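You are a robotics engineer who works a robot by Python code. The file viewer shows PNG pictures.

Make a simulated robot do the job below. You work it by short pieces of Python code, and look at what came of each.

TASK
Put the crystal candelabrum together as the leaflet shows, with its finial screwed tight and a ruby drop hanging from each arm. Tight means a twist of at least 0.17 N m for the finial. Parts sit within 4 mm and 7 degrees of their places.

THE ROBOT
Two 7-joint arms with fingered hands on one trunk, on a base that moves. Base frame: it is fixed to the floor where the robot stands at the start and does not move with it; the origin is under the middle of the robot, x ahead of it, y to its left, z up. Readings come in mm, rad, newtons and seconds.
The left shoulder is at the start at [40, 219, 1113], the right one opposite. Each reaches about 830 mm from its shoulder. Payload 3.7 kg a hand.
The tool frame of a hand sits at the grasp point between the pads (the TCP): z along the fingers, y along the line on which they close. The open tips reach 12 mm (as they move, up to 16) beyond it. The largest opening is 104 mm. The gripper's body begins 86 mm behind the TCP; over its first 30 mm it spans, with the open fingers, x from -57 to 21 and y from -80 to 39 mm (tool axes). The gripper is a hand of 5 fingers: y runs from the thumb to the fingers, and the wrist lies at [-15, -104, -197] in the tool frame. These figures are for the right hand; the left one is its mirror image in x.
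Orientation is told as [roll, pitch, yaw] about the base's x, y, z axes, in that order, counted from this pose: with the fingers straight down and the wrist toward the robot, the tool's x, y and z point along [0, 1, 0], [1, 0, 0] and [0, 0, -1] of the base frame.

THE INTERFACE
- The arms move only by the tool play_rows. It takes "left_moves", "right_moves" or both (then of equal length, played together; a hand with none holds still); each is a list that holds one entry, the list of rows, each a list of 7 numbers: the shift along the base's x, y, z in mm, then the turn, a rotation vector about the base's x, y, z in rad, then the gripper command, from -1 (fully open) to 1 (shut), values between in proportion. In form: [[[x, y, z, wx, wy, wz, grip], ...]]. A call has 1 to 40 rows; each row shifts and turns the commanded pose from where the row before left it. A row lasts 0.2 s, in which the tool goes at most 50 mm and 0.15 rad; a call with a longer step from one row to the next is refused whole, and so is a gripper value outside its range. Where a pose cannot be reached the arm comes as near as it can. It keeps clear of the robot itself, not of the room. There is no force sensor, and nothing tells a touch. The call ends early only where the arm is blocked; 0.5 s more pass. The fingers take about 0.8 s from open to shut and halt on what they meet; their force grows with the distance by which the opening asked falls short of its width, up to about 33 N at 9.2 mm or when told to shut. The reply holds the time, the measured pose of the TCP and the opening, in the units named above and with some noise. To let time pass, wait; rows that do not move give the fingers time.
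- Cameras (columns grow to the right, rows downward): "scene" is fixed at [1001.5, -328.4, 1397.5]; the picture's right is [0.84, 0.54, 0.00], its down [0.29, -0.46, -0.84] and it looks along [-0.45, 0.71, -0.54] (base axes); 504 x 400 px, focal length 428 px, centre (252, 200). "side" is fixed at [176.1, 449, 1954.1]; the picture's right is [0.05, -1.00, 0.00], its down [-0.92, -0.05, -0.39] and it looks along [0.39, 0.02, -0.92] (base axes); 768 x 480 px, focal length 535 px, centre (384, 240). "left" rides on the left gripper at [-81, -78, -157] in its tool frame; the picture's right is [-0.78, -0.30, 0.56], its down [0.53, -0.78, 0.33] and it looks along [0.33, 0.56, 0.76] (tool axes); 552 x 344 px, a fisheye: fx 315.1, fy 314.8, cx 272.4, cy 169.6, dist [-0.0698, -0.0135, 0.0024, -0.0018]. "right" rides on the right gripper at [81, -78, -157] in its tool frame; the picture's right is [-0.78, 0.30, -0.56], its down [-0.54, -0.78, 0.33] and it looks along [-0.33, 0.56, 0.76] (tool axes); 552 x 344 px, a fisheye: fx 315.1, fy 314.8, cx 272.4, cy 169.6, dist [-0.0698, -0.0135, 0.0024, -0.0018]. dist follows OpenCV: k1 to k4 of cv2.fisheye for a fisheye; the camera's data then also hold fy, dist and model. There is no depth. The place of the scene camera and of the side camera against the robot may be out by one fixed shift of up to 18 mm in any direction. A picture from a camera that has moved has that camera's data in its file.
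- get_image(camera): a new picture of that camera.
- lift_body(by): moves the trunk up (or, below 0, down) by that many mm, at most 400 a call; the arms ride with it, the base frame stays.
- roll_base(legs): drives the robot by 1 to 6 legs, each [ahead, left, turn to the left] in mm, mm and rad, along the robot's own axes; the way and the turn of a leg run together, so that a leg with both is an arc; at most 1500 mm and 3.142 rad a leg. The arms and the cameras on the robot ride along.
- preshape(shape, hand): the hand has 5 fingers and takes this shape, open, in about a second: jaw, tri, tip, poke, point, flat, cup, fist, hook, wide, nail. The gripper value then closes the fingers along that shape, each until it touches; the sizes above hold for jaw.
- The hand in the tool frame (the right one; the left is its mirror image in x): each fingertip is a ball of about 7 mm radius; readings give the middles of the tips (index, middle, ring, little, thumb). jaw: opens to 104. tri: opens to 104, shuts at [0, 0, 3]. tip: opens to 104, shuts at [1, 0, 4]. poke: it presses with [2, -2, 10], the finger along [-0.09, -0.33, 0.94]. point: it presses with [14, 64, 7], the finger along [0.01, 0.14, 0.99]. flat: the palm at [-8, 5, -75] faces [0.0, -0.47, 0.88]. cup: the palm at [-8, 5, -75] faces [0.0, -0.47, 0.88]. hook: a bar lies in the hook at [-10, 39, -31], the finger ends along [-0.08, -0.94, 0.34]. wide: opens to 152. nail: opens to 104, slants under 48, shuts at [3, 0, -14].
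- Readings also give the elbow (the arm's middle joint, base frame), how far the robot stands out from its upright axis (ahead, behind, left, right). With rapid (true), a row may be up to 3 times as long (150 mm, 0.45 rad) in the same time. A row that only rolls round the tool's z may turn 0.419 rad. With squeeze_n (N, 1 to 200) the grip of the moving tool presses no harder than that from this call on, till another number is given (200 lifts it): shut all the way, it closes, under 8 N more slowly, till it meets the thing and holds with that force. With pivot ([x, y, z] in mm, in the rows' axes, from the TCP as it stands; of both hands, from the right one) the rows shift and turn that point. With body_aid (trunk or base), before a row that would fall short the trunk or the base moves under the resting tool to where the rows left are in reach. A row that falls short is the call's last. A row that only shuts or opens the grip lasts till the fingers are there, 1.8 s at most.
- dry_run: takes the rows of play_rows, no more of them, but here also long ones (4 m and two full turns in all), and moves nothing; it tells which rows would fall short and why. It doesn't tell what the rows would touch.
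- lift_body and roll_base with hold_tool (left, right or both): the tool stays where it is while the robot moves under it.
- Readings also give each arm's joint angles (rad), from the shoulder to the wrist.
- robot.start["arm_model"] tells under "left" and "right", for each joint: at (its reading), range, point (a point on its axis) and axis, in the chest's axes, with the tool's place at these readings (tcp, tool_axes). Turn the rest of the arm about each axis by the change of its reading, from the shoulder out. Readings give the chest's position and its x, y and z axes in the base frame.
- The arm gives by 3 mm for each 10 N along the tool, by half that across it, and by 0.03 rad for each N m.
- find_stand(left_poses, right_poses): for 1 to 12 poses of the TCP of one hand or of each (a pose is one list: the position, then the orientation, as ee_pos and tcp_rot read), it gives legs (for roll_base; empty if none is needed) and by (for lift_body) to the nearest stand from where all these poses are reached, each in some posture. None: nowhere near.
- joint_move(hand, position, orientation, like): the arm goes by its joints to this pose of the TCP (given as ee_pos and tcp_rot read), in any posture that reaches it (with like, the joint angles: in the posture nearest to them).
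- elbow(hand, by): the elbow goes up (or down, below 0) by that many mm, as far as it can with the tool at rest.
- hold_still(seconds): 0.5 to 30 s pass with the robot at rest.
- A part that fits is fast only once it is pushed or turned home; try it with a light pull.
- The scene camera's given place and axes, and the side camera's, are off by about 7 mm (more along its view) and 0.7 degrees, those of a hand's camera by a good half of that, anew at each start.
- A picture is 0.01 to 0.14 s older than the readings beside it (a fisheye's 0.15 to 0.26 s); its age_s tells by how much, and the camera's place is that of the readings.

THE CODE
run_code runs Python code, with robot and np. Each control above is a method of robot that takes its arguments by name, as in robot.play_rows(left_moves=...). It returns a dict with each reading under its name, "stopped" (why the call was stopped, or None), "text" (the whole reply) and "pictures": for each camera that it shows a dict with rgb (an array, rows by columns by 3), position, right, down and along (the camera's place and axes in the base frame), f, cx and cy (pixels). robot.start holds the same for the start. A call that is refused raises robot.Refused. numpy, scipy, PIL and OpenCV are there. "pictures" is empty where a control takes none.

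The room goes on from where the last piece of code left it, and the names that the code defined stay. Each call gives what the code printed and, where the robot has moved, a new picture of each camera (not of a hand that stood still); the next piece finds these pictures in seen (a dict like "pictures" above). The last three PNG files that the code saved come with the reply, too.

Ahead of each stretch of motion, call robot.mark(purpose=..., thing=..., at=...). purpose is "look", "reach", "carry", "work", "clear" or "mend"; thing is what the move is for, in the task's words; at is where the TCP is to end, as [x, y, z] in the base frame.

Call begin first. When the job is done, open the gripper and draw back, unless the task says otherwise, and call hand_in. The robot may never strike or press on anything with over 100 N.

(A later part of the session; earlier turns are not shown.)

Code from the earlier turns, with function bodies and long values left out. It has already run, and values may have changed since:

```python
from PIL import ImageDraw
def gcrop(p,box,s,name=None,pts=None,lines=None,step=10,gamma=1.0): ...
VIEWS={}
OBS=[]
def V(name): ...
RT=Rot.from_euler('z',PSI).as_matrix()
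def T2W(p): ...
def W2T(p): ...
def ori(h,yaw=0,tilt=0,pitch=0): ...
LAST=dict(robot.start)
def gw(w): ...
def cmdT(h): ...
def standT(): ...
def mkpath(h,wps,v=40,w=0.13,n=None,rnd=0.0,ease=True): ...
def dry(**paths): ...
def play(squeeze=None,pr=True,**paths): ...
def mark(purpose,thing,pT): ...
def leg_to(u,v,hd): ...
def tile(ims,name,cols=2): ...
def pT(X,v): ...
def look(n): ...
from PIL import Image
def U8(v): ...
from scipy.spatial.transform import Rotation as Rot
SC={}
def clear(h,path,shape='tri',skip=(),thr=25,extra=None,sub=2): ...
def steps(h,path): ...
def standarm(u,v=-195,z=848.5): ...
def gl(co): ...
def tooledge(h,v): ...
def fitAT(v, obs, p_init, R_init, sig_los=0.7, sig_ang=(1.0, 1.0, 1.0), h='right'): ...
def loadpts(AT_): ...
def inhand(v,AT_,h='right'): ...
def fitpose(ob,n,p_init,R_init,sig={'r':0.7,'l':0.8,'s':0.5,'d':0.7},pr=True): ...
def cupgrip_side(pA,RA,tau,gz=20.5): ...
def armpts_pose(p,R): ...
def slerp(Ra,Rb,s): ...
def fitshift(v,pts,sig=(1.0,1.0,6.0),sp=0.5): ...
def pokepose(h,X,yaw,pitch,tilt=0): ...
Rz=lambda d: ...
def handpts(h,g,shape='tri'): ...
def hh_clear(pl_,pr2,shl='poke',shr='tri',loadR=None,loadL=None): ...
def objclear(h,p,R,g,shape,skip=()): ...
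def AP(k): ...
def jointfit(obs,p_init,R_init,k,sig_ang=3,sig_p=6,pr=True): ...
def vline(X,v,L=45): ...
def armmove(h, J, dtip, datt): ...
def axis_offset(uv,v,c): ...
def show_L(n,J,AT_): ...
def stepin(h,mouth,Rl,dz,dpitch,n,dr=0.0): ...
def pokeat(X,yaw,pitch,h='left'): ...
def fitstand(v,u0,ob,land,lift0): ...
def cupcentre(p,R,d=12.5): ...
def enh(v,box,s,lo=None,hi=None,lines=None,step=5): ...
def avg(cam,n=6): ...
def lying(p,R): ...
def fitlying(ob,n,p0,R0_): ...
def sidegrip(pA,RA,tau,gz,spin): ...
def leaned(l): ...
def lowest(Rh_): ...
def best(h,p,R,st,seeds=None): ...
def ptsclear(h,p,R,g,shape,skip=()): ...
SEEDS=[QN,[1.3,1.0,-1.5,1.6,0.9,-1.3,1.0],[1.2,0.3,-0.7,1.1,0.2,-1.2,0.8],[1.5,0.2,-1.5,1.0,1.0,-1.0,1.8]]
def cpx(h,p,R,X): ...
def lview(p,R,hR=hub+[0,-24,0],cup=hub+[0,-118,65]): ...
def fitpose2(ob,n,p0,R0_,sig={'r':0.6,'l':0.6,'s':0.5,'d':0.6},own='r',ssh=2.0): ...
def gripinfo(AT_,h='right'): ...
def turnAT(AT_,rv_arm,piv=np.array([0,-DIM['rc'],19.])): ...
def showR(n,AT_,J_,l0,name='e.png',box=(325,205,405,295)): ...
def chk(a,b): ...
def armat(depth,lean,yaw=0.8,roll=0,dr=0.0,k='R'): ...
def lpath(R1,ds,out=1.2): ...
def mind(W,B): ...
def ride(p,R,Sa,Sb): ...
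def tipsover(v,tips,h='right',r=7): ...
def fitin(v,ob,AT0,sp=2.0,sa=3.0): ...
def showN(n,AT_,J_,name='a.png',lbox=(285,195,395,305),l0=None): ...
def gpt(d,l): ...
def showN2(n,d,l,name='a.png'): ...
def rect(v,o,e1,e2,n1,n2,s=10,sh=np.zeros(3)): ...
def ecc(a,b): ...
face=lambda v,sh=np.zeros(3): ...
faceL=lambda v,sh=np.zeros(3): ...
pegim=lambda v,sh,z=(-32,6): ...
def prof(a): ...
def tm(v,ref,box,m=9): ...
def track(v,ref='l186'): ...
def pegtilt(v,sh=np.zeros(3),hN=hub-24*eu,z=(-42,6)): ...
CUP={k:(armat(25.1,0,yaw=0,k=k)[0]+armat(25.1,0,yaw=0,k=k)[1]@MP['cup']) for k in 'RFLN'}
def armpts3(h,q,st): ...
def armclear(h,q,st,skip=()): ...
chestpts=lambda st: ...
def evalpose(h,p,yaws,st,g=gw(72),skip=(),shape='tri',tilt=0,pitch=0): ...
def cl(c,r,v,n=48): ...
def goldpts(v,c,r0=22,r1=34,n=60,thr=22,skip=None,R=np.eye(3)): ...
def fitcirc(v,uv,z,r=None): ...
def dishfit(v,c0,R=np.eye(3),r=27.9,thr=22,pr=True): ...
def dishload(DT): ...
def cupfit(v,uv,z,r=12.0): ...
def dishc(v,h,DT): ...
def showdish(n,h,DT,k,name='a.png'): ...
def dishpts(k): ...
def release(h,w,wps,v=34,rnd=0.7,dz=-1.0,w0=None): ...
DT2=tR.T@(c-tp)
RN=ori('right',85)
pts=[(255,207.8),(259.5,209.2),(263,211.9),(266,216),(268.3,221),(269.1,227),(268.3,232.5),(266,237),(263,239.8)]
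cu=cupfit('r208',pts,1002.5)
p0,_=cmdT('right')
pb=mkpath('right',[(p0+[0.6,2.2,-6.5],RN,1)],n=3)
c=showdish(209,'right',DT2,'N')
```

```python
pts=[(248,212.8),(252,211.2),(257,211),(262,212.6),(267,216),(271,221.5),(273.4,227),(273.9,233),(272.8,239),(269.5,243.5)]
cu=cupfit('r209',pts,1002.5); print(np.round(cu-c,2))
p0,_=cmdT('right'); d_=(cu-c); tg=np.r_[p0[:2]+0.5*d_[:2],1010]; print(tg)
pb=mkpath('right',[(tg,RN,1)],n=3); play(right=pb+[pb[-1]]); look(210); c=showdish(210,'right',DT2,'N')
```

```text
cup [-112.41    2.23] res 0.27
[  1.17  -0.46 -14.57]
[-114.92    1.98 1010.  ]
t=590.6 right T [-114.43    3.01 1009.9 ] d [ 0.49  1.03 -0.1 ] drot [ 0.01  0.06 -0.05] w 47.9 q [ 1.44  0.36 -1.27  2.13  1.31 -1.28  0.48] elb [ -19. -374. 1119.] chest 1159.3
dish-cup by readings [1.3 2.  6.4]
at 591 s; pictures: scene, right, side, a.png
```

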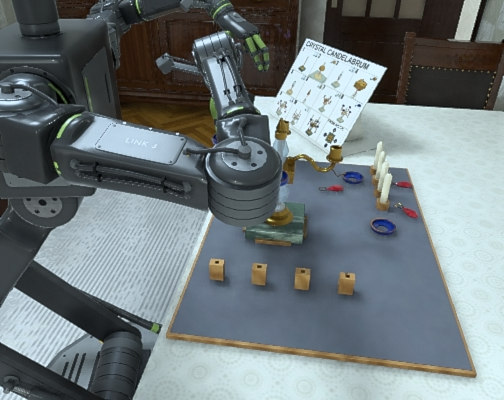

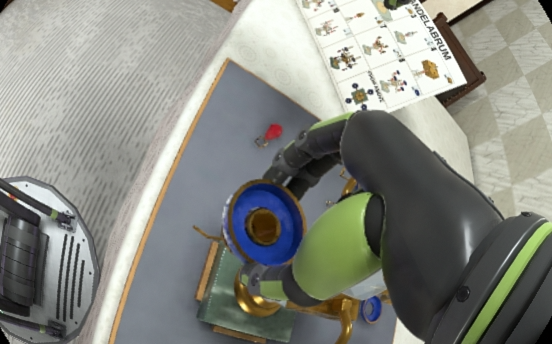

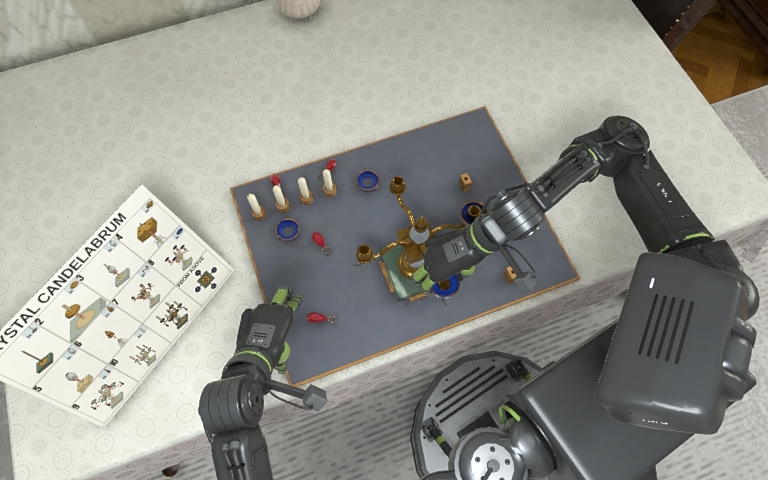

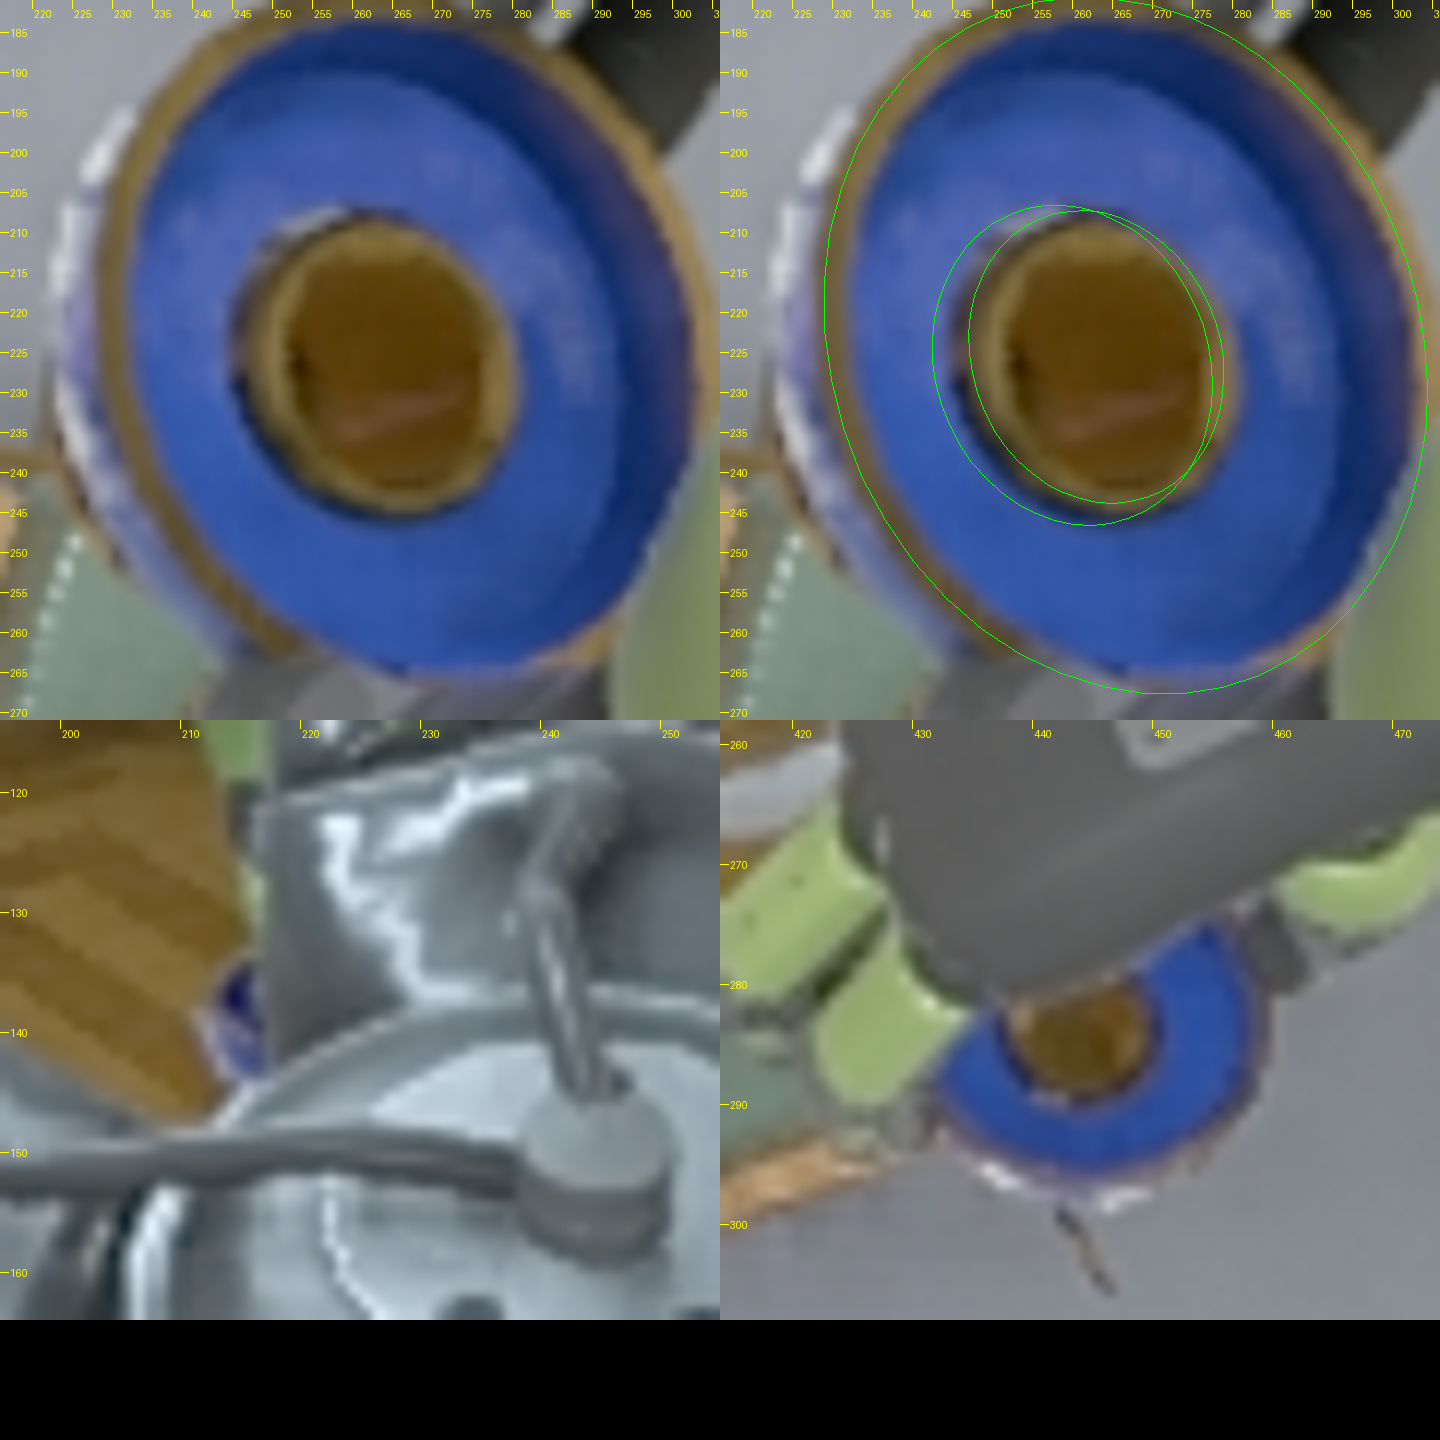

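```python
p0,_=cmdT('right'); tg=np.r_[p0[:2]+[0.5,-0.3],993.2]
pb=mkpath('right',[(tg,RN,1)],n=5); play(right=pb+[pb[-1]]); look(211); c=showdish(211,'right',DT2,'N')
```

```text
t=592.0 right T [-114.04    0.74  994.4 ] d [ 0.38 -0.94  1.2 ] drot [ 0.01  0.06 -0.05] w 47.9 q [ 1.4   0.36 -1.29  2.14  1.26 -1.26  0.48] elb [ -20. -374. 1109.] chest 1159.3
dish-cup by readings [  1.1   0.1 -10.8]
at 592 s; pictures: scene, right, side, a.png
```

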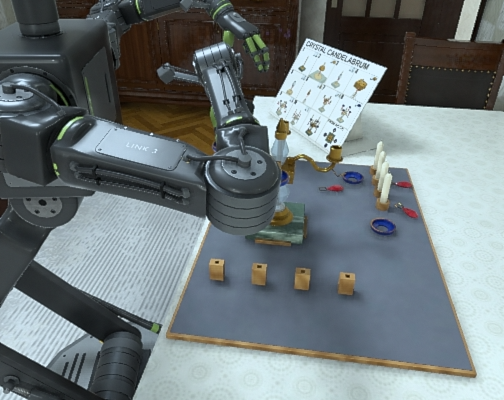

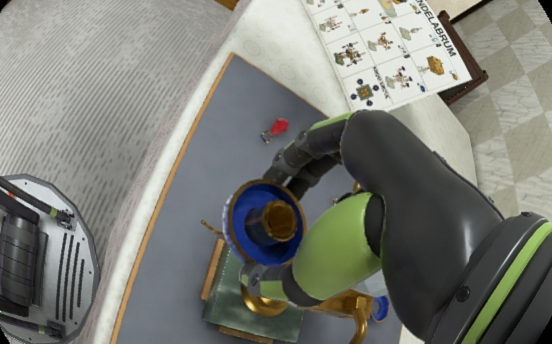

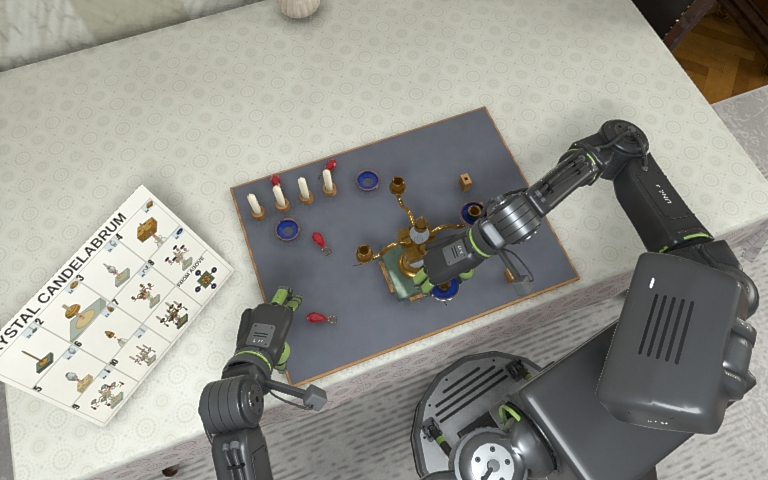

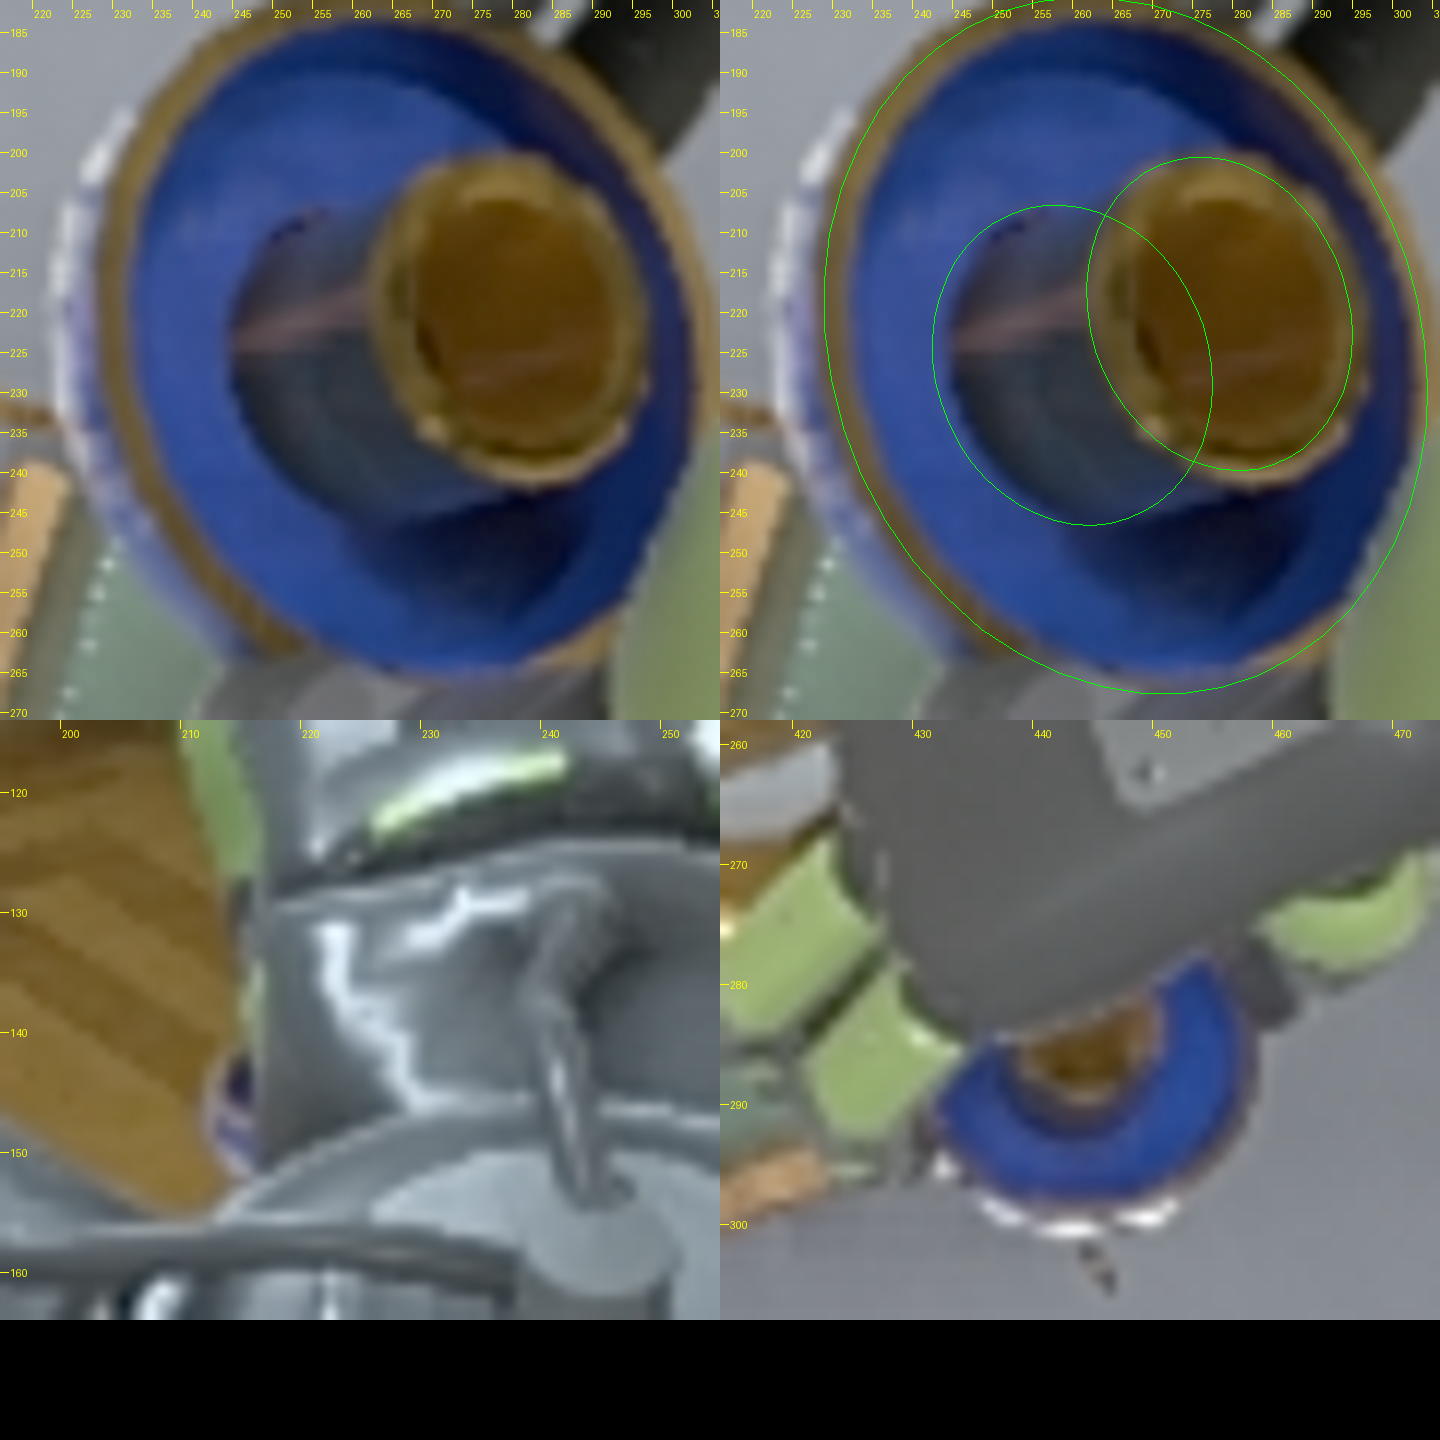

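```python
print(SEEDS)
print([ (j['range']) for j in robot.start['arm_model']['left']['joints']] if 'joints' in robot.start['arm_model']['left'] else robot.start['arm_model']['left'].keys())
print(LAST['left_joint angles'], np.round(cmdT('left')[0]))
```

```text
[array([ 0.6,  0.7, -0.5,  1.3,  0.8, -1. ,  0. ]), [1.3, 1.0, -1.5, 1.6, 0.9, -1.3, 1.0], [1.2, 0.3, -0.7, 1.1, 0.2, -1.2, 0.8], [1.5, 0.2, -1.5, 1.0, 1.0, -1.0, 1.8]]
dict_keys(['at', 'range', 'point', 'axis', 'slides', 'tcp', 'tool_axes'])
[1.548, 1.723, -1.227, 2.039, 2.016, -1.084, -0.389] [-122.  295. 1075.]
at 592 s; pictures: none, as the robot has not moved
```

```python
print(robot.start['arm_model']['left']['range'])
DR={1:((-49,219),(-37,247)),2:((110.5,178),(135,185)),3:((303,126),(324,100)),4:((296,238),(330,237.5))}
res={}
for k,(r_,b_) in DR.items():
    L=[]
    for v in OBS:
        try:
            if v[0] not in 'lr': continue
            C=W2T(V(v)['position']); d=np.linalg.norm(C-[*r_,796]); q=pT([*r_,796],v)
            if d<330 and 20<q[0]<530 and 15<q[1]<330 and (np.array([*r_,796])-C)@(RT.T@np.array(V(v)['along']))>0:
                a=np.asarray(V(v)['rgb'],float); q2=np.array(pT([*b_,800],v)).astype(int)
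                if 0<=q2[0]<552 and 0<=q2[1]<344:
                    px=a[q2[1],q2[0]]
                    if px[0]>1.8*px[1]: L.append((round(d),v))
        except Exception as e: pass
    res[k]=sorted(L)[:6]
print(res)
```

```text
[[-1.15192, 2.96706], [-0.40143, 2.56563], [-2.56563, 2.56563], [0.03491, 2.51327], [-2.86234, 2.86234], [-2.00713, 2.00713], [-3.00197, 3.00197]]
{1: [], 2: [], 3: [], 4: []}
at 592 s; pictures: none, as the robot has not moved
```

```python
res={}
for k,(r_,b_) in DR.items():
    L=[]
    for v,(cam,pp) in VIEWS.items():
        if cam not in ('left','right'): continue
        C=W2T(pp['position']); d=np.linalg.norm(C-[*r_,796])
        if d>420 or (T2W([*r_,796])-np.array(pp['position']))@np.array(pp['along'])<0: continue
        q=pT([*r_,796],v)
        if 20<q[0]<530 and 15<q[1]<330:
            a=np.asarray(pp['rgb'],float); q2=np.array(pT([*b_,800],v)).astype(int)
            if 0<=q2[0]<552 and 0<=q2[1]<344:
                px=a[q2[1],q2[0]]
                if px[0]>1.8*px[1]: L.append((round(d),v))
    res[k]=sorted(L)[:6]
print(res)
```

```text
{1: [(390, 'right26'), (409, 'right20'), (410, 'right21')], 2: [(184, 'left12'), (185, 'left9'), (196, 'left10'), (196, 'left11'), (208, 'left13'), (234, 'left5')], 3: [(209, 'left41'), (269, 'left40'), (317, 'left42'), (375, 'left5'), (377, 'left7'), (389, 'left8')], 4: [(254, 'left40'), (305, 'left42'), (334, 'left5'), (336, 'left7'), (350, 'left8'), (357, 'left6')]}
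at 592 s; pictures: none, as the robot has not moved
```

```python
ims=[]
for k,vs in ((2,['left12','left9','left10']),(3,['left41','left40']),(4,['left40'])):
    for v in vs:
        c_=(np.array(DR[k][0])*0.6+np.array(DR[k][1])*0.4); q=np.array(pT([*c_,796],v)).astype(int)
        ims.append(gcrop(V(v),(q[0]-45,q[1]-45,q[0]+45,q[1]+45),6,gamma=0.75,step=10))
tile(ims,'a.png',3)
```

```text
at 592 s; pictures: a.png
```

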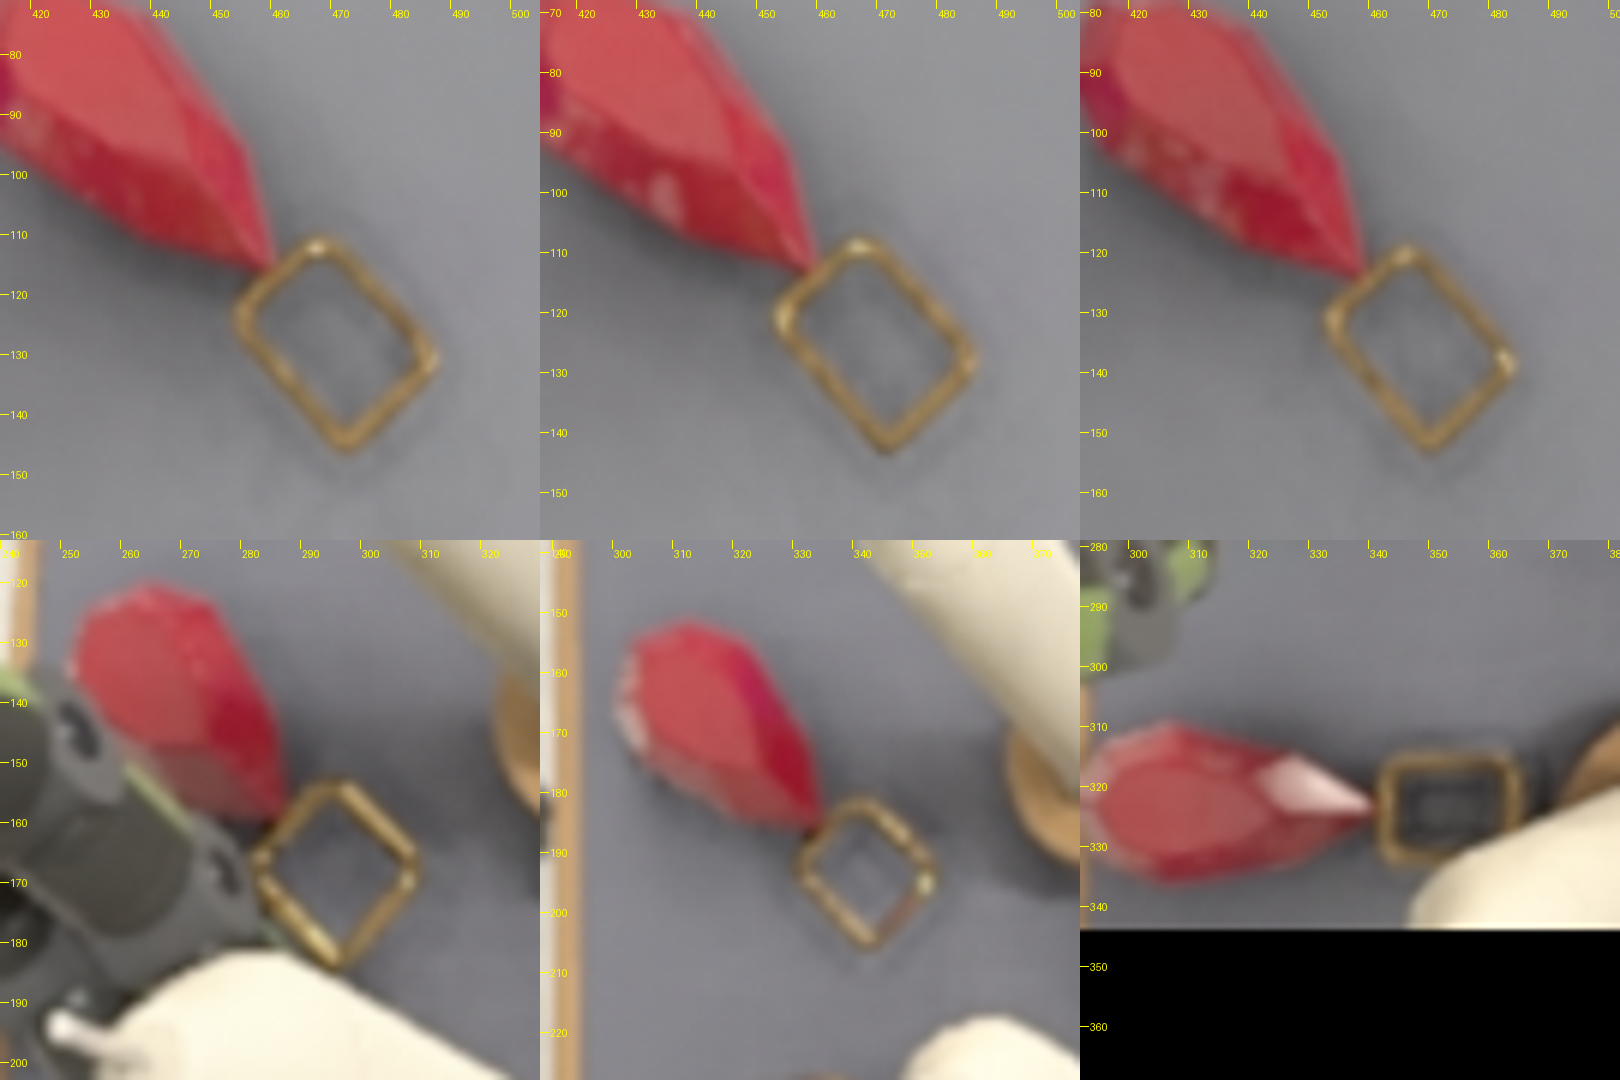

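```python
def rimg(v,o,e1,e2,n1,n2,s=10,g=0.75,step=5):
    a=np.clip(rect(v,o,e1,e2,n1,n2,s),0,255); im=Image.fromarray((255*(a/255)**g).astype(np.uint8)); d=ImageDraw.Draw(im)
    for x_ in range(int(np.ceil(n1[0]/step)*step),int(n1[1]),step):
        d.line([((x_-n1[0])*s,0),((x_-n1[0])*s,8)],fill=(255,255,0)); d.text(((x_-n1[0])*s+2,8),str(x_),fill=(255,255,0))
    for y_ in range(int(np.ceil(n2[0]/step)*step),int(n2[1]),step):
        d.line([(0,(y_-n2[0])*s),(8,(y_-n2[0])*s)],fill=(255,255,0)); d.text((10,(y_-n2[0])*s-5),str(y_),fill=(255,255,0))
    return im
ims=[]
for k,v in ((2,'left12'),(2,'left5'),(3,'left40'),(4,'left40')):
    a_=np.array(DR[k][1],float)-DR[k][0]; a_/=np.linalg.norm(a_); a_=np.r_[a_,0]
    ims.append(rimg(v,[*DR[k][0],796],a_,np.cross(a_,[0,0,1]),(-20,70),(-22,22),s=9)); print(v,np.round(W2T(V(v)['position'])))
tile(ims,'a.png',2)
```

```text
left12 [ 34. 217. 960.]
left5 [ 25. 299. 980.]
left40 [ 213.  211. 1036.]
left40 [ 213.  211. 1036.]
at 592 s; pictures: a.png
```

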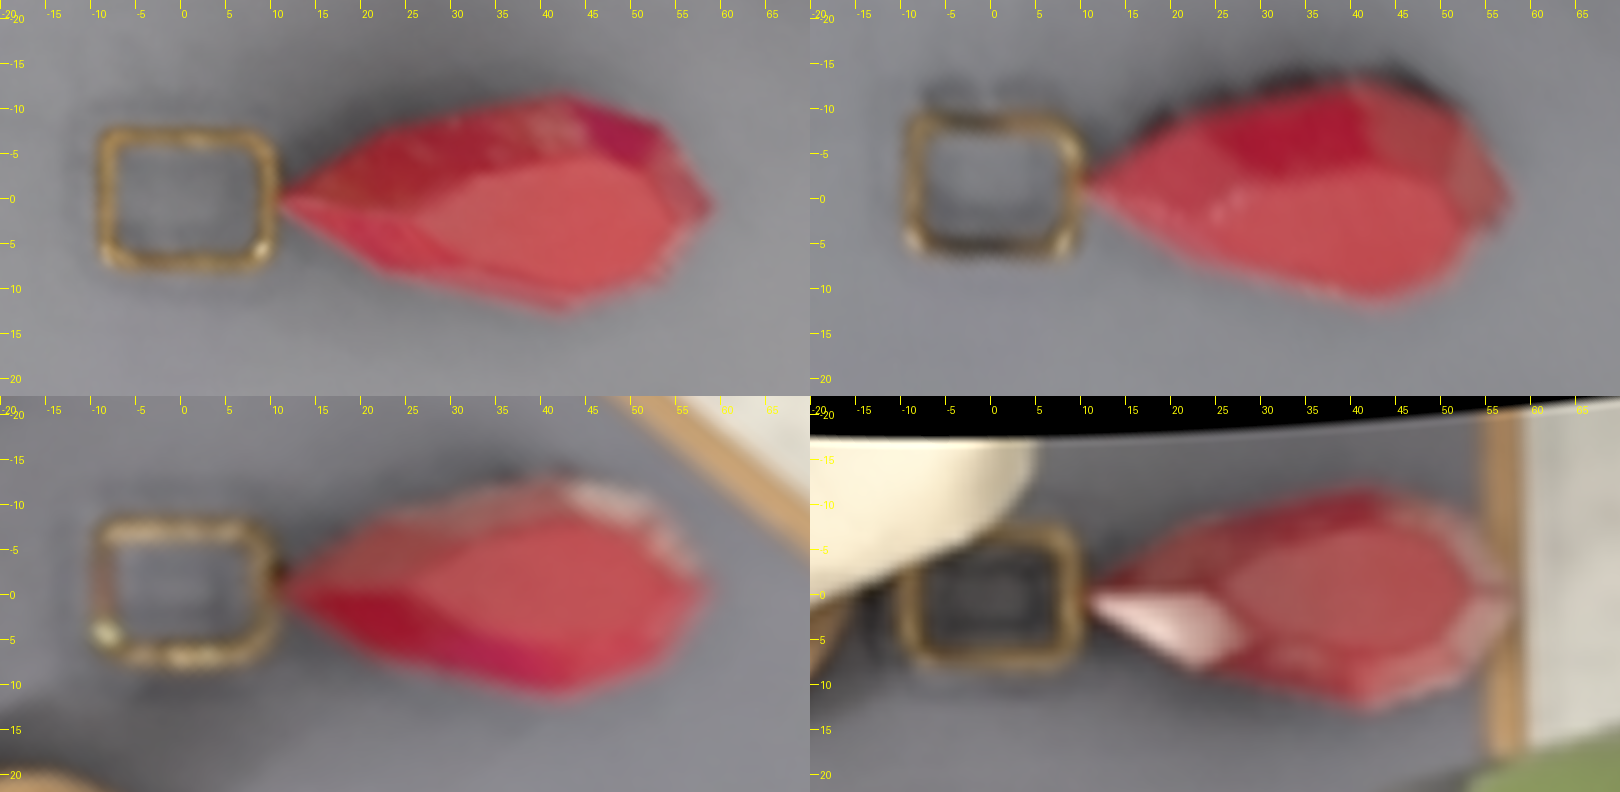

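```python
import time
SC['dishN']=dishpts('N')
ER={'R':np.array([0,-1.,0]),'F':np.array([1.,0,0]),'L':np.array([0,1.,0]),'N':np.array([-1.,0,0])}
HUBC=np.array([1.7,0.8,0])
def hookR(h,k,phi,psi,rho=0):
    e=ER[k]; z=np.array([0,0,1.]); f=np.radians(phi)
    n=-e*np.cos(f)-z*np.sin(f); a=-e*np.sin(f)+z*np.cos(f); x_=a if h=='right' else -a
    R=np.c_[x_,np.cross(n,x_),n]
    return Rz(psi)@R@Rot.from_euler('z',np.radians(rho)).as_matrix()
def hookp(h,k,R,rad=135,z=936,RC=None):
    RC=np.array([41 if h=='right' else -41,0,5.]) if RC is None else RC
    return HUBC+ER[k]*rad+[0,0,z]-R@RC
def droppose(h,k,s=41):
    a_=np.array(DR[k][1],float)-DR[k][0]; a_/=np.linalg.norm(a_); hd=np.degrees(np.arctan2(-a_[1],-a_[0]))
    yaw=hd+90 if h=='left' else hd-90; yaw=(yaw+180)%360-180
    return np.r_[np.array(DR[k][0])+s*a_,802],yaw
for k in DR: print(k,droppose('left',k),droppose('right',k)[1])
SC2=dict(SC); SC2['dishF']=dishpts('F'); SC2['dishL']=dishpts('L'); SC2.pop('dish3'); SC2.pop('dish4')
def ev(h,opts,st):
    b=(-9,)
    for lab,p,R in opts:
        sc,q=best(h,p,R,st,seeds=SEEDS[:2])[0]
        if sc<0: v_=sc; ac=None
        else: ac=armclear(h,q,st)[0]; v_=min(sc,ac[0]/100)
        if v_>b[0]: b=(round(v_,2),lab,sc,ac)
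    return b
SC1=SC; SC=SC2
HO={}
for h,k in (('left','N'),('left','L'),('left','F'),('right','R'),('right','F'),('right','N')):
    L=[]
    for phi in (15,35,50):
        for psi in (-30,0,30):
            R=hookR(h,k,phi,psi); p=hookp(h,k,R); oc=objclear(h,p,R,gw(30),'tri')
            L.append(((phi,psi),p,R,oc))
    HO[h,k]=[l[:3] for l in L if l[3][0]>4]; print(h,k,[(l[0],l[3]) for l in L if l[3][0]<15])
PO={}
for h,k in (('left',1),('left',2),('left',4),('right',3),('right',4),('right',2)):
    p,y=droppose(h,k); L=[]
    for dy,ti,pi_ in ((0,0,0),(0,0,15),(0,0,-15),(0,12,0),(0,-12,0)):
        R=ori(h,y+dy,ti,pi_); L.append(((dy,ti,pi_),p,R,objclear(h,p,R,gw(44),'tri')))
    PO[h,k]=[l[:3] for l in L if l[3][0]>4]; print(h,k,[(l[0],l[3]) for l in L])
t0=time.time(); print(ev('left',HO['left','F'],(-330,200,1160,-25)),time.time()-t0)
SC=SC1
```

```text
1 (array([-32.85, 256.68, 802.  ]), np.float64(-23.198590513648185)) 156.80140948635182
2 (array([149.92, 189.26, 802.  ]), np.float64(-74.05460409907712)) 105.9453959009229
3 (array([328.76,  94.1 , 802.  ]), np.float64(-141.0724564072077)) 38.92754359279229
4 (array([337. , 237.4, 802. ]), np.float64(-90.84252426074039)) 89.15747573925961
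left N []
left L []
left F [((15, 30), (-10.9, 'palm', 'candle2'))]
right R []
right F []
right N []
left 1 [((0, 0, 0), (91.7, 'palm', 'armL')), ((0, 0, 15), (103.5, 'palm', 'armL')), ((0, 0, -15), (75.9, 'cam', 'dishL')), ((0, 12, 0), (106.4, 'palm', 'armL')), ((0, -12, 0), (80.9, 'palm', 'armL'))]
left 2 [((0, 0, 0), (40.7, 'folded', 'candle2')), ((0, 0, 15), (47.4, 'folded', 'candle2')), ((0, 0, -15), (38.7, 'palm', 'candle2')), ((0, 12, 0), (23.3, 'palm', 'candle2')), ((0, -12, 0), (53.3, 'folded', 'candle2'))]
left 4 [((0, 0, 0), (40.9, 'cam', 'candle0')), ((0, 0, 15), (43.1, 'cam', 'candle0')), ((0, 0, -15), (42.8, 'index', 'candle2')), ((0, 12, 0), (48.0, 'index', 'candle2')), ((0, -12, 0), (25.5, 'palm', 'candle1'))]
right 3 [((0, 0, 0), (38.2, 'thumb', 'candle3')), ((0, 0, 15), (32.8, 'palm', 'dishF')), ((0, 0, -15), (38.2, 'thumb', 'candle3')), ((0, 12, 0), (39.5, 'thumb', 'candle3')), ((0, -12, 0), (17.0, 'palm', 'candle3'))]
right 4 [((0, 0, 0), (42.2, 'cam', 'candle2')), ((0, 0, 15), (13.6, 'cam', 'candle3')), ((0, 0, -15), (45.3, 'index', 'candle0')), ((0, 12, 0), (48.4, 'index', 'candle1')), ((0, -12, 0), (25.5, 'palm', 'candle1'))]
right 2 [((0, 0, 0), (38.3, 'cam', 'dishF')), ((0, 0, 15), (19.1, 'cam', 'armF')), ((0, 0, -15), (32.1, 'cam', 'dishL')), ((0, 12, 0), (19.5, 'palm', 'candle2')), ((0, -12, 0), (17.6, 'palm', 'dishF'))]
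(0.8, (50, 30), 0.99, (80, 'candle3')) 0.45749378204345703
at 592 s; pictures: none, as the robot has not moved
```

```python
def yopts(h,p,yaws,g,skip=(),pitches=(0,)):
    L=[]
    for y in yaws:
        for pi_ in pitches:
            R=ori(h,y,0,pi_); oc=objclear(h,np.array(p,float),R,g,'tri',skip=skip)
            if oc[0]>4: L.append(((y,pi_,oc[0]),np.array(p,float),R))
    return L
SC=SC1
T={}
T['d3']=('left',yopts('left',(252,24,803),(-75,-60,-45),gw(70),skip=('dish3',)),1)
T['dF']=('left',yopts('left',(*CUP['F'][:2],993),(-80,-55,-30),gw(70),skip=('armF',)),1)
T['d4']=('left',yopts('left',(195,248,803),(-60,-45,-30,0,30,45),gw(70),skip=('dish4',)),1)
T['dL']=('left',yopts('left',(*CUP['L'][:2],993),(-90,-50,-10),gw(70),skip=('armL',)),1)
for k in T: print(k,[o[0] for o in T[k][1]])
T['p1']=('left',PO['left',1][:3],2); T['p2']=('left',PO['left',2][:3],2); T['p4']=('left',PO['left',4][:4],2)
for k in 'NLF': T['h'+k]=('left',[o for o in HO['left',k] if o[0][0]>20],2)
GR={}
def grid(stands,names):
    global SC
    for st in stands:
        row=[]
        for nm in names:
            h,o,s=T[nm]; SC=SC1 if s==1 else SC2
            if (nm,st) not in GR: GR[nm,st]=ev(h,o,st)
            row.append(GR[nm,st][0])
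        print(st,' '.join('%s %5.2f'%(n,r) for n,r in zip(names,row)))
    SC=SC1
t0=time.time()
grid([(u,v,z,hd) for u in (-380,-320) for v in (60,160,260) for hd in (0,-25) for z in (1160,)],list(T)); print(time.time()-t0)
```

```text
d3 [(-75, 0, 16.2), (-60, 0, 20.3)]
dF [(-80, 0, 79.4), (-55, 0, 64.1), (-30, 0, 53.8)]
d4 [(-45, 0, 4.5), (30, 0, 7.6), (45, 0, 12.7)]
dL [(-90, 0, 45.3), (-50, 0, 52.0), (-10, 0, 71.2)]
(-380, 60, 1160, 0) d3  0.25 dF  0.73 d4  0.75 dL  0.51 p1  0.26 p2  0.84 p4 -0.91 hN -0.02 hL  0.62 hF  0.49
(-380, 60, 1160, -25) d3  0.22 dF  0.64 d4  0.74 dL  0.16 p1 -0.03 p2  0.80 p4 -0.11 hN -0.15 hL  0.35 hF  0.80
(-380, 160, 1160, 0) d3 -0.27 dF  0.43 d4  0.74 dL  0.62 p1  0.31 p2  0.84 p4 -0.95 hN -0.37 hL  0.58 hF -0.03
(-380, 160, 1160, -25) d3  0.24 dF  0.83 d4  0.72 dL  0.25 p1 -0.04 p2  0.80 p4 -0.16 hN -0.14 hL  0.27 hF  0.79
(-380, 260, 1160, 0) d3 -0.59 dF  0.09 d4  0.71 dL  0.55 p1  0.47 p2  0.72 p4 -1.15 hN -0.52 hL  0.65 hF -0.31
(-380, 260, 1160, -25) d3  0.23 dF  0.73 d4  0.62 dL  0.45 p1  0.15 p2  0.82 p4 -0.23 hN -0.32 hL  0.31 hF  0.72
(-320, 60, 1160, 0) d3  0.23 dF  0.78 d4  0.75 dL  0.28 p1  0.07 p2  0.84 p4 -0.35 hN -0.15 hL  0.40 hF  0.70
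(-320, 60, 1160, -25) d3  0.24 dF  0.41 d4  0.54 dL -0.15 p1 -0.18 p2  0.58 p4  0.71 hN -0.18 hL  0.18 hF  0.83
(-320, 160, 1160, 0) d3  0.24 dF  0.48 d4  0.74 dL  0.40 p1  0.12 p2  0.85 p4 -0.40 hN -0.04 hL  0.36 hF  0.43
(-320, 160, 1160, -25) d3  0.25 dF  0.61 d4  0.49 dL  0.05 p1 -0.39 p2  0.58 p4  0.59 hN -0.17 hL  0.08 hF  0.80
(-320, 260, 1160, 0) d3 -0.19 dF  0.16 d4  0.68 dL  0.57 p1  0.30 p2  0.70 p4 -0.56 hN -0.53 hL  0.44 hF  0.05
(-320, 260, 1160, -25) d3  0.28 dF  0.75 d4  0.20 dL  0.28 p1  0.02 p2  0.35 p4  0.46 hN -0.46 hL  0.13 hF  0.68
25.275973796844482
at 592 s; pictures: none, as the robot has not moved
```

```python
T['p3']=('right',PO['right',3],2); T['hR']=('right',[o for o in HO['right','R'] if o[0][0]>20],2)
grid([(u,v,z,hd) for u in (-360,-300) for v in (-150,-50,50) for hd in (0,20,40) for z in (1160,)]+[(-415,-135,1160,11.7)],['p3','hR','d3','dF'])
print()
grid([(u,v,z,hd) for u in (-500,-580,-660) for v in (-100,50) for hd in (0,25) for z in (1160,)],['hN','p1'])
print()
grid([(u,v,z,hd) for u in (-350,) for v in (130,200) for hd in (-15,-22) for z in (1080,1220)],['d3','dF','d4','dL','p2','hL','p4','hF','p1','hR'])
```

```text
(-360, -150, 1160, 0) p3 -0.69 hR  0.50 d3  0.09 dF  0.71
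(-360, -150, 1160, 20) p3  0.06 hR  0.25 d3 -0.22 dF  0.80
(-360, -150, 1160, 40) p3  0.62 hR  0.09 d3 -0.74 dF  0.36
(-360, -50, 1160, 0) p3 -0.30 hR  0.54 d3  0.25 dF  0.77
(-360, -50, 1160, 20) p3  0.13 hR  0.33 d3 -0.25 dF  0.59
(-360, -50, 1160, 40) p3  0.62 hR  0.24 d3 -1.13 dF  0.16
(-360, 50, 1160, 0) p3 -0.01 hR  0.69 d3  0.26 dF  0.78
(-360, 50, 1160, 20) p3  0.12 hR  0.51 d3 -0.30 dF  0.33
(-360, 50, 1160, 40) p3  0.45 hR  0.38 d3 -1.60 dF -0.68
(-300, -150, 1160, 0) p3 -0.34 hR  0.29 d3  0.26 dF  0.58
(-300, -150, 1160, 20) p3  0.41 hR  0.06 d3 -0.05 dF  0.71
(-300, -150, 1160, 40) p3  0.79 hR -0.16 d3 -0.27 dF  0.52
(-300, -50, 1160, 0) p3  0.10 hR  0.34 d3  0.26 dF  0.59
(-300, -50, 1160, 20) p3  0.62 hR  0.15 d3  0.27 dF  0.70
(-300, -50, 1160, 40) p3  0.80 hR  0.11 d3 -0.52 dF  0.29
(-300, 50, 1160, 0) p3  0.08 hR  0.49 d3  0.27 dF  0.71
(-300, 50, 1160, 20) p3  0.37 hR  0.36 d3  0.13 dF  0.42
(-300, 50, 1160, 40) p3  0.50 hR  0.38 d3 -1.15 dF  0.03
(-415, -135, 1160, 11.7) p3 -1.00 hR  0.54 d3 -0.49 dF  0.80

(-500, -100, 1160, 0) hN -0.17 p1  0.87
(-500, -100, 1160, 25) hN  0.02 p1  1.06
(-500, 50, 1160, 0) hN -0.05 p1  0.71
(-500, 50, 1160, 25) hN -0.15 p1  0.83
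(-580, -100, 1160, 0) hN  0.07 p1  1.07
(-580, -100, 1160, 25) hN  0.22 p1  0.86
(-580, 50, 1160, 0) hN  0.00 p1  0.89
(-580, 50, 1160, 25) hN  0.04 p1  0.74
(-660, -100, 1160, 0) hN  0.34 p1  1.11
(-660, -100, 1160, 25) hN  0.47 p1 -0.09
(-660, 50, 1160, 0) hN  0.32 p1  1.12
(-660, 50, 1160, 25) hN  0.09 p1  0.44

(-350, 130, 1080, -15) d3  0.25 dF  0.72 d4  0.64 dL  0.32 p2  0.75 hL  0.17 p4  0.12 hF  0.77 p1 -0.29 hR  0.76
(-350, 130, 1220, -15) d3  0.22 dF  0.81 d4  0.74 dL  0.24 p2  0.83 hL  0.41 p4 -0.29 hF  0.83 p1  0.15 hR  0.83
(-350, 130, 1080, -22) d3  0.23 dF  0.71 d4  0.54 dL  0.23 p2  0.64 hL  0.10 p4  0.55 hF  0.82 p1 -0.46 hR  0.69
(-350, 130, 1220, -22) d3  0.24 dF  0.69 d4  0.74 dL  0.14 p2  0.81 hL  0.34 p4 -0.04 hF  0.81 p1  0.10 hR  0.81
(-350, 200, 1080, -15) d3  0.24 dF  0.65 d4  0.41 dL  0.44 p2  0.66 hL  0.18 p4 -0.04 hF  0.70 p1 -0.11 hR  0.72
(-350, 200, 1220, -15) d3  0.27 dF  0.69 d4  0.75 dL  0.36 p2  0.84 hL  0.41 p4 -0.38 hF  0.63 p1  0.22 hR  0.84
(-350, 200, 1080, -22) d3  0.26 dF  0.72 d4  0.33 dL  0.34 p2  0.53 hL  0.09 p4  0.56 hF  0.76 p1 -0.30 hR  0.72
(-350, 200, 1220, -22) d3  0.27 dF  0.86 d4  0.74 dL  0.26 p2  0.82 hL  0.34 p4 -0.13 hF  0.80 p1  0.15 hR  0.84
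at 592 s; pictures: none, as the robot has not moved
```

```python
grid([(-335,180,1159,-23),(-340,160,1159,-21),(-345,200,1159,-25)],['d3','dF','d4','dL','p2','hL','p4','hF'])
for k in ('d3','dF','d4','dL','p2','hL','p4','hF'): print(k,GR[k,(-335,180,1159,-23)])
SB=(-335,180,1159,-23); S0=standT()
pk=np.r_[np.array(S0[:2])+(Rz(S0[3])@[371,-363,0])[:2],1075]; Rk=ori('right',S0[3]+38,0,10); print(pk,best('right',pk,Rk,S0,seeds=[LAST['right_joint angles']]))
p0,_=cmdT('right')
pb=release('right',70,[(p0+[0,0,50],None,None),(p0+[25,-130,82],ori('right',72),None),(pk,Rk,None)],v=40,rnd=0.7)
clear('right',pb,thr=40,skip=('dishN',)); print(dry(right=pb))
for f in np.linspace(0,1,5):
    S=tuple(np.array(S0)*(1-f)+np.array(SB)*f)
    pl,Rl_=ride(*cmdT('left'),S0,S); pr_,Rr_=ride(pk,Rk,S0,S)
    print(np.round(S),np.round(pl),objclear('left',pl,Rl_,-1,'tri'),armclear('left',np.array(LAST['left_joint angles']),S),np.round(pr_),objclear('right',pr_,Rr_,gw(70),'tri'))
print(leg_to(*SB[:2],SB[3]), [ (k,LAST[k]) for k in LAST if 'stands' in k or 'out' in k])
```

```text
(-335, 180, 1159, -23) d3  0.24 dF  0.75 d4  0.57 dL  0.16 p2  0.69 hL  0.14 p4  0.67 hF  0.79
(-340, 160, 1159, -21) d3  0.25 dF  0.75 d4  0.61 dL  0.17 p2  0.72 hL  0.18 p4  0.55 hF  0.82
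(-345, 200, 1159, -25) d3  0.27 dF  0.81 d4  0.59 dL  0.20 p2  0.73 hL  0.16 p4  0.60 hF  0.80
d3 (0.24, (-60, 0, 20.3), 0.89, (24, 'candle3'))
dF (0.75, (-80, 0, 79.4), 0.75, (109, 'armF'))
d4 (0.57, (-45, 0, 4.5), 0.57, (74, 'candle0'))
dL (0.16, (-90, 0, 45.3), 0.16, (86, 'leaflet'))
p2 (0.69, (0, 0, -15), 0.69, (70, 'leaflet'))
hL (0.14, (35, -30), 0.14, (119, 'leaflet'))
p4 (0.67, (0, 0, -15), 0.67, (71, 'candle1'))
hF (0.79, (50, 30), 0.96, (79, 'candle3'))
[  19.79 -415.21 1075.  ] [(0.44, array([ 1.27,  1.77, -0.96,  2.07,  2.04, -1.04, -0.36]))]
right 17 rows; close: {'armN': (14.5, 'thumb', 1)}
every row is in reach
right fingertips at the last pose, as now bent (base frame): [[810.0, 71.0, 1077.0], [827.0, 65.0, 1077.0], [830.0, 17.0, 1140.0], [841.0, 12.0, 1145.0], [801.0, 7.0, 1067.0]]
[-417. -135. 1159.   12.] [-122.  295. 1075.] (161.4, 'index', 'armL') ((272, 'dishN'), [-515.0, 389.0, 1161.0]) [  20. -415. 1075.] (244.6, 'index', 'dishR')
[-397.  -56. 1159.    3.] [ -40.  324. 1075.] (164.1, 'index', 'armL') ((257, 'dishN'), [-414.0, 476.0, 1160.0]) [  -7. -399. 1075.] (231.1, 'index', 'dishR')
[-376.   22. 1159.   -6.] [  34.  345. 1075.] (188.3, 'index', 'armL') ((263, 'dishN'), [-313.0, 552.0, 1160.0]) [ -43. -375. 1075.] (213.0, 'index', 'dishR')
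[-356.  101. 1159.  -14.] [  99.  358. 1075.] (165.4, 'folded', 'leaflet') ((206, 'leaflet'), [-213.0, 615.0, 1160.0]) [ -86. -342. 1075.] (193.4, 'index', 'dishR')
[-335.  180. 1159.  -23.] [ 153.  365. 1075.] (129.7, 'thumb', 'leaflet') ((163, 'leaflet'), [-117.0, 666.0, 1160.0]) [-135. -299. 1075.] (178.5, 'index', 'dishR')
[51.300302115497644, 328.12744942589313, -0.6060747319680907] [('stands out', [445.0, 351.0, 599.0, 377.0]), ("left joints allow a turn about the tool's z of", [2.793, -1.745]), ("right joints allow a turn about the tool's z of", [2.618, -3.316])]
at 592 s; pictures: scene, side
```

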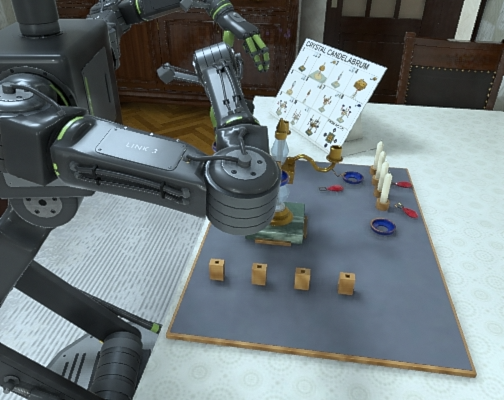

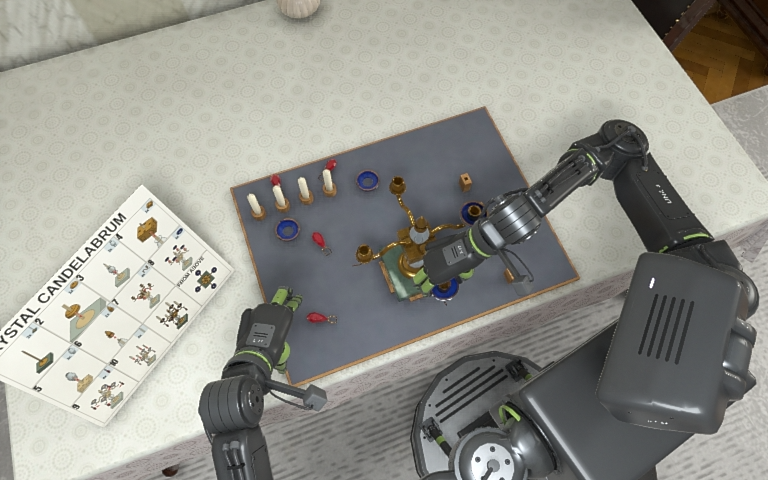

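```python
mark('clear','second blue dish',pk)
play(right=pb); look(212)
ims=[]
for w_ in ('s212','d212'):
    for k in 'NR':
        q=np.array(pT(CUP[k]-[0,0,12],w_)); ims.append(gcrop(V(w_),(int(q[0])-25,int(q[1])-22,int(q[0])+25,int(q[1])+22),12,gamma=0.7,lines=[cl(np.r_[CUP[k][:2],990],28,w_)]))
tile(ims,'a.png',2)
```

```text
t=597.4 right T [  19.48 -415.08 1075.5 ] d [-0.31  0.13  0.5 ] drot [ 0.23 -0.12  0.17] w 70.3 q [ 1.25  1.78 -0.98  2.07  2.06 -1.   -0.39] elb [-315. -660. 1178.] chest 1158.9
at 597 s; pictures: scene, right, left, side, a.png
```

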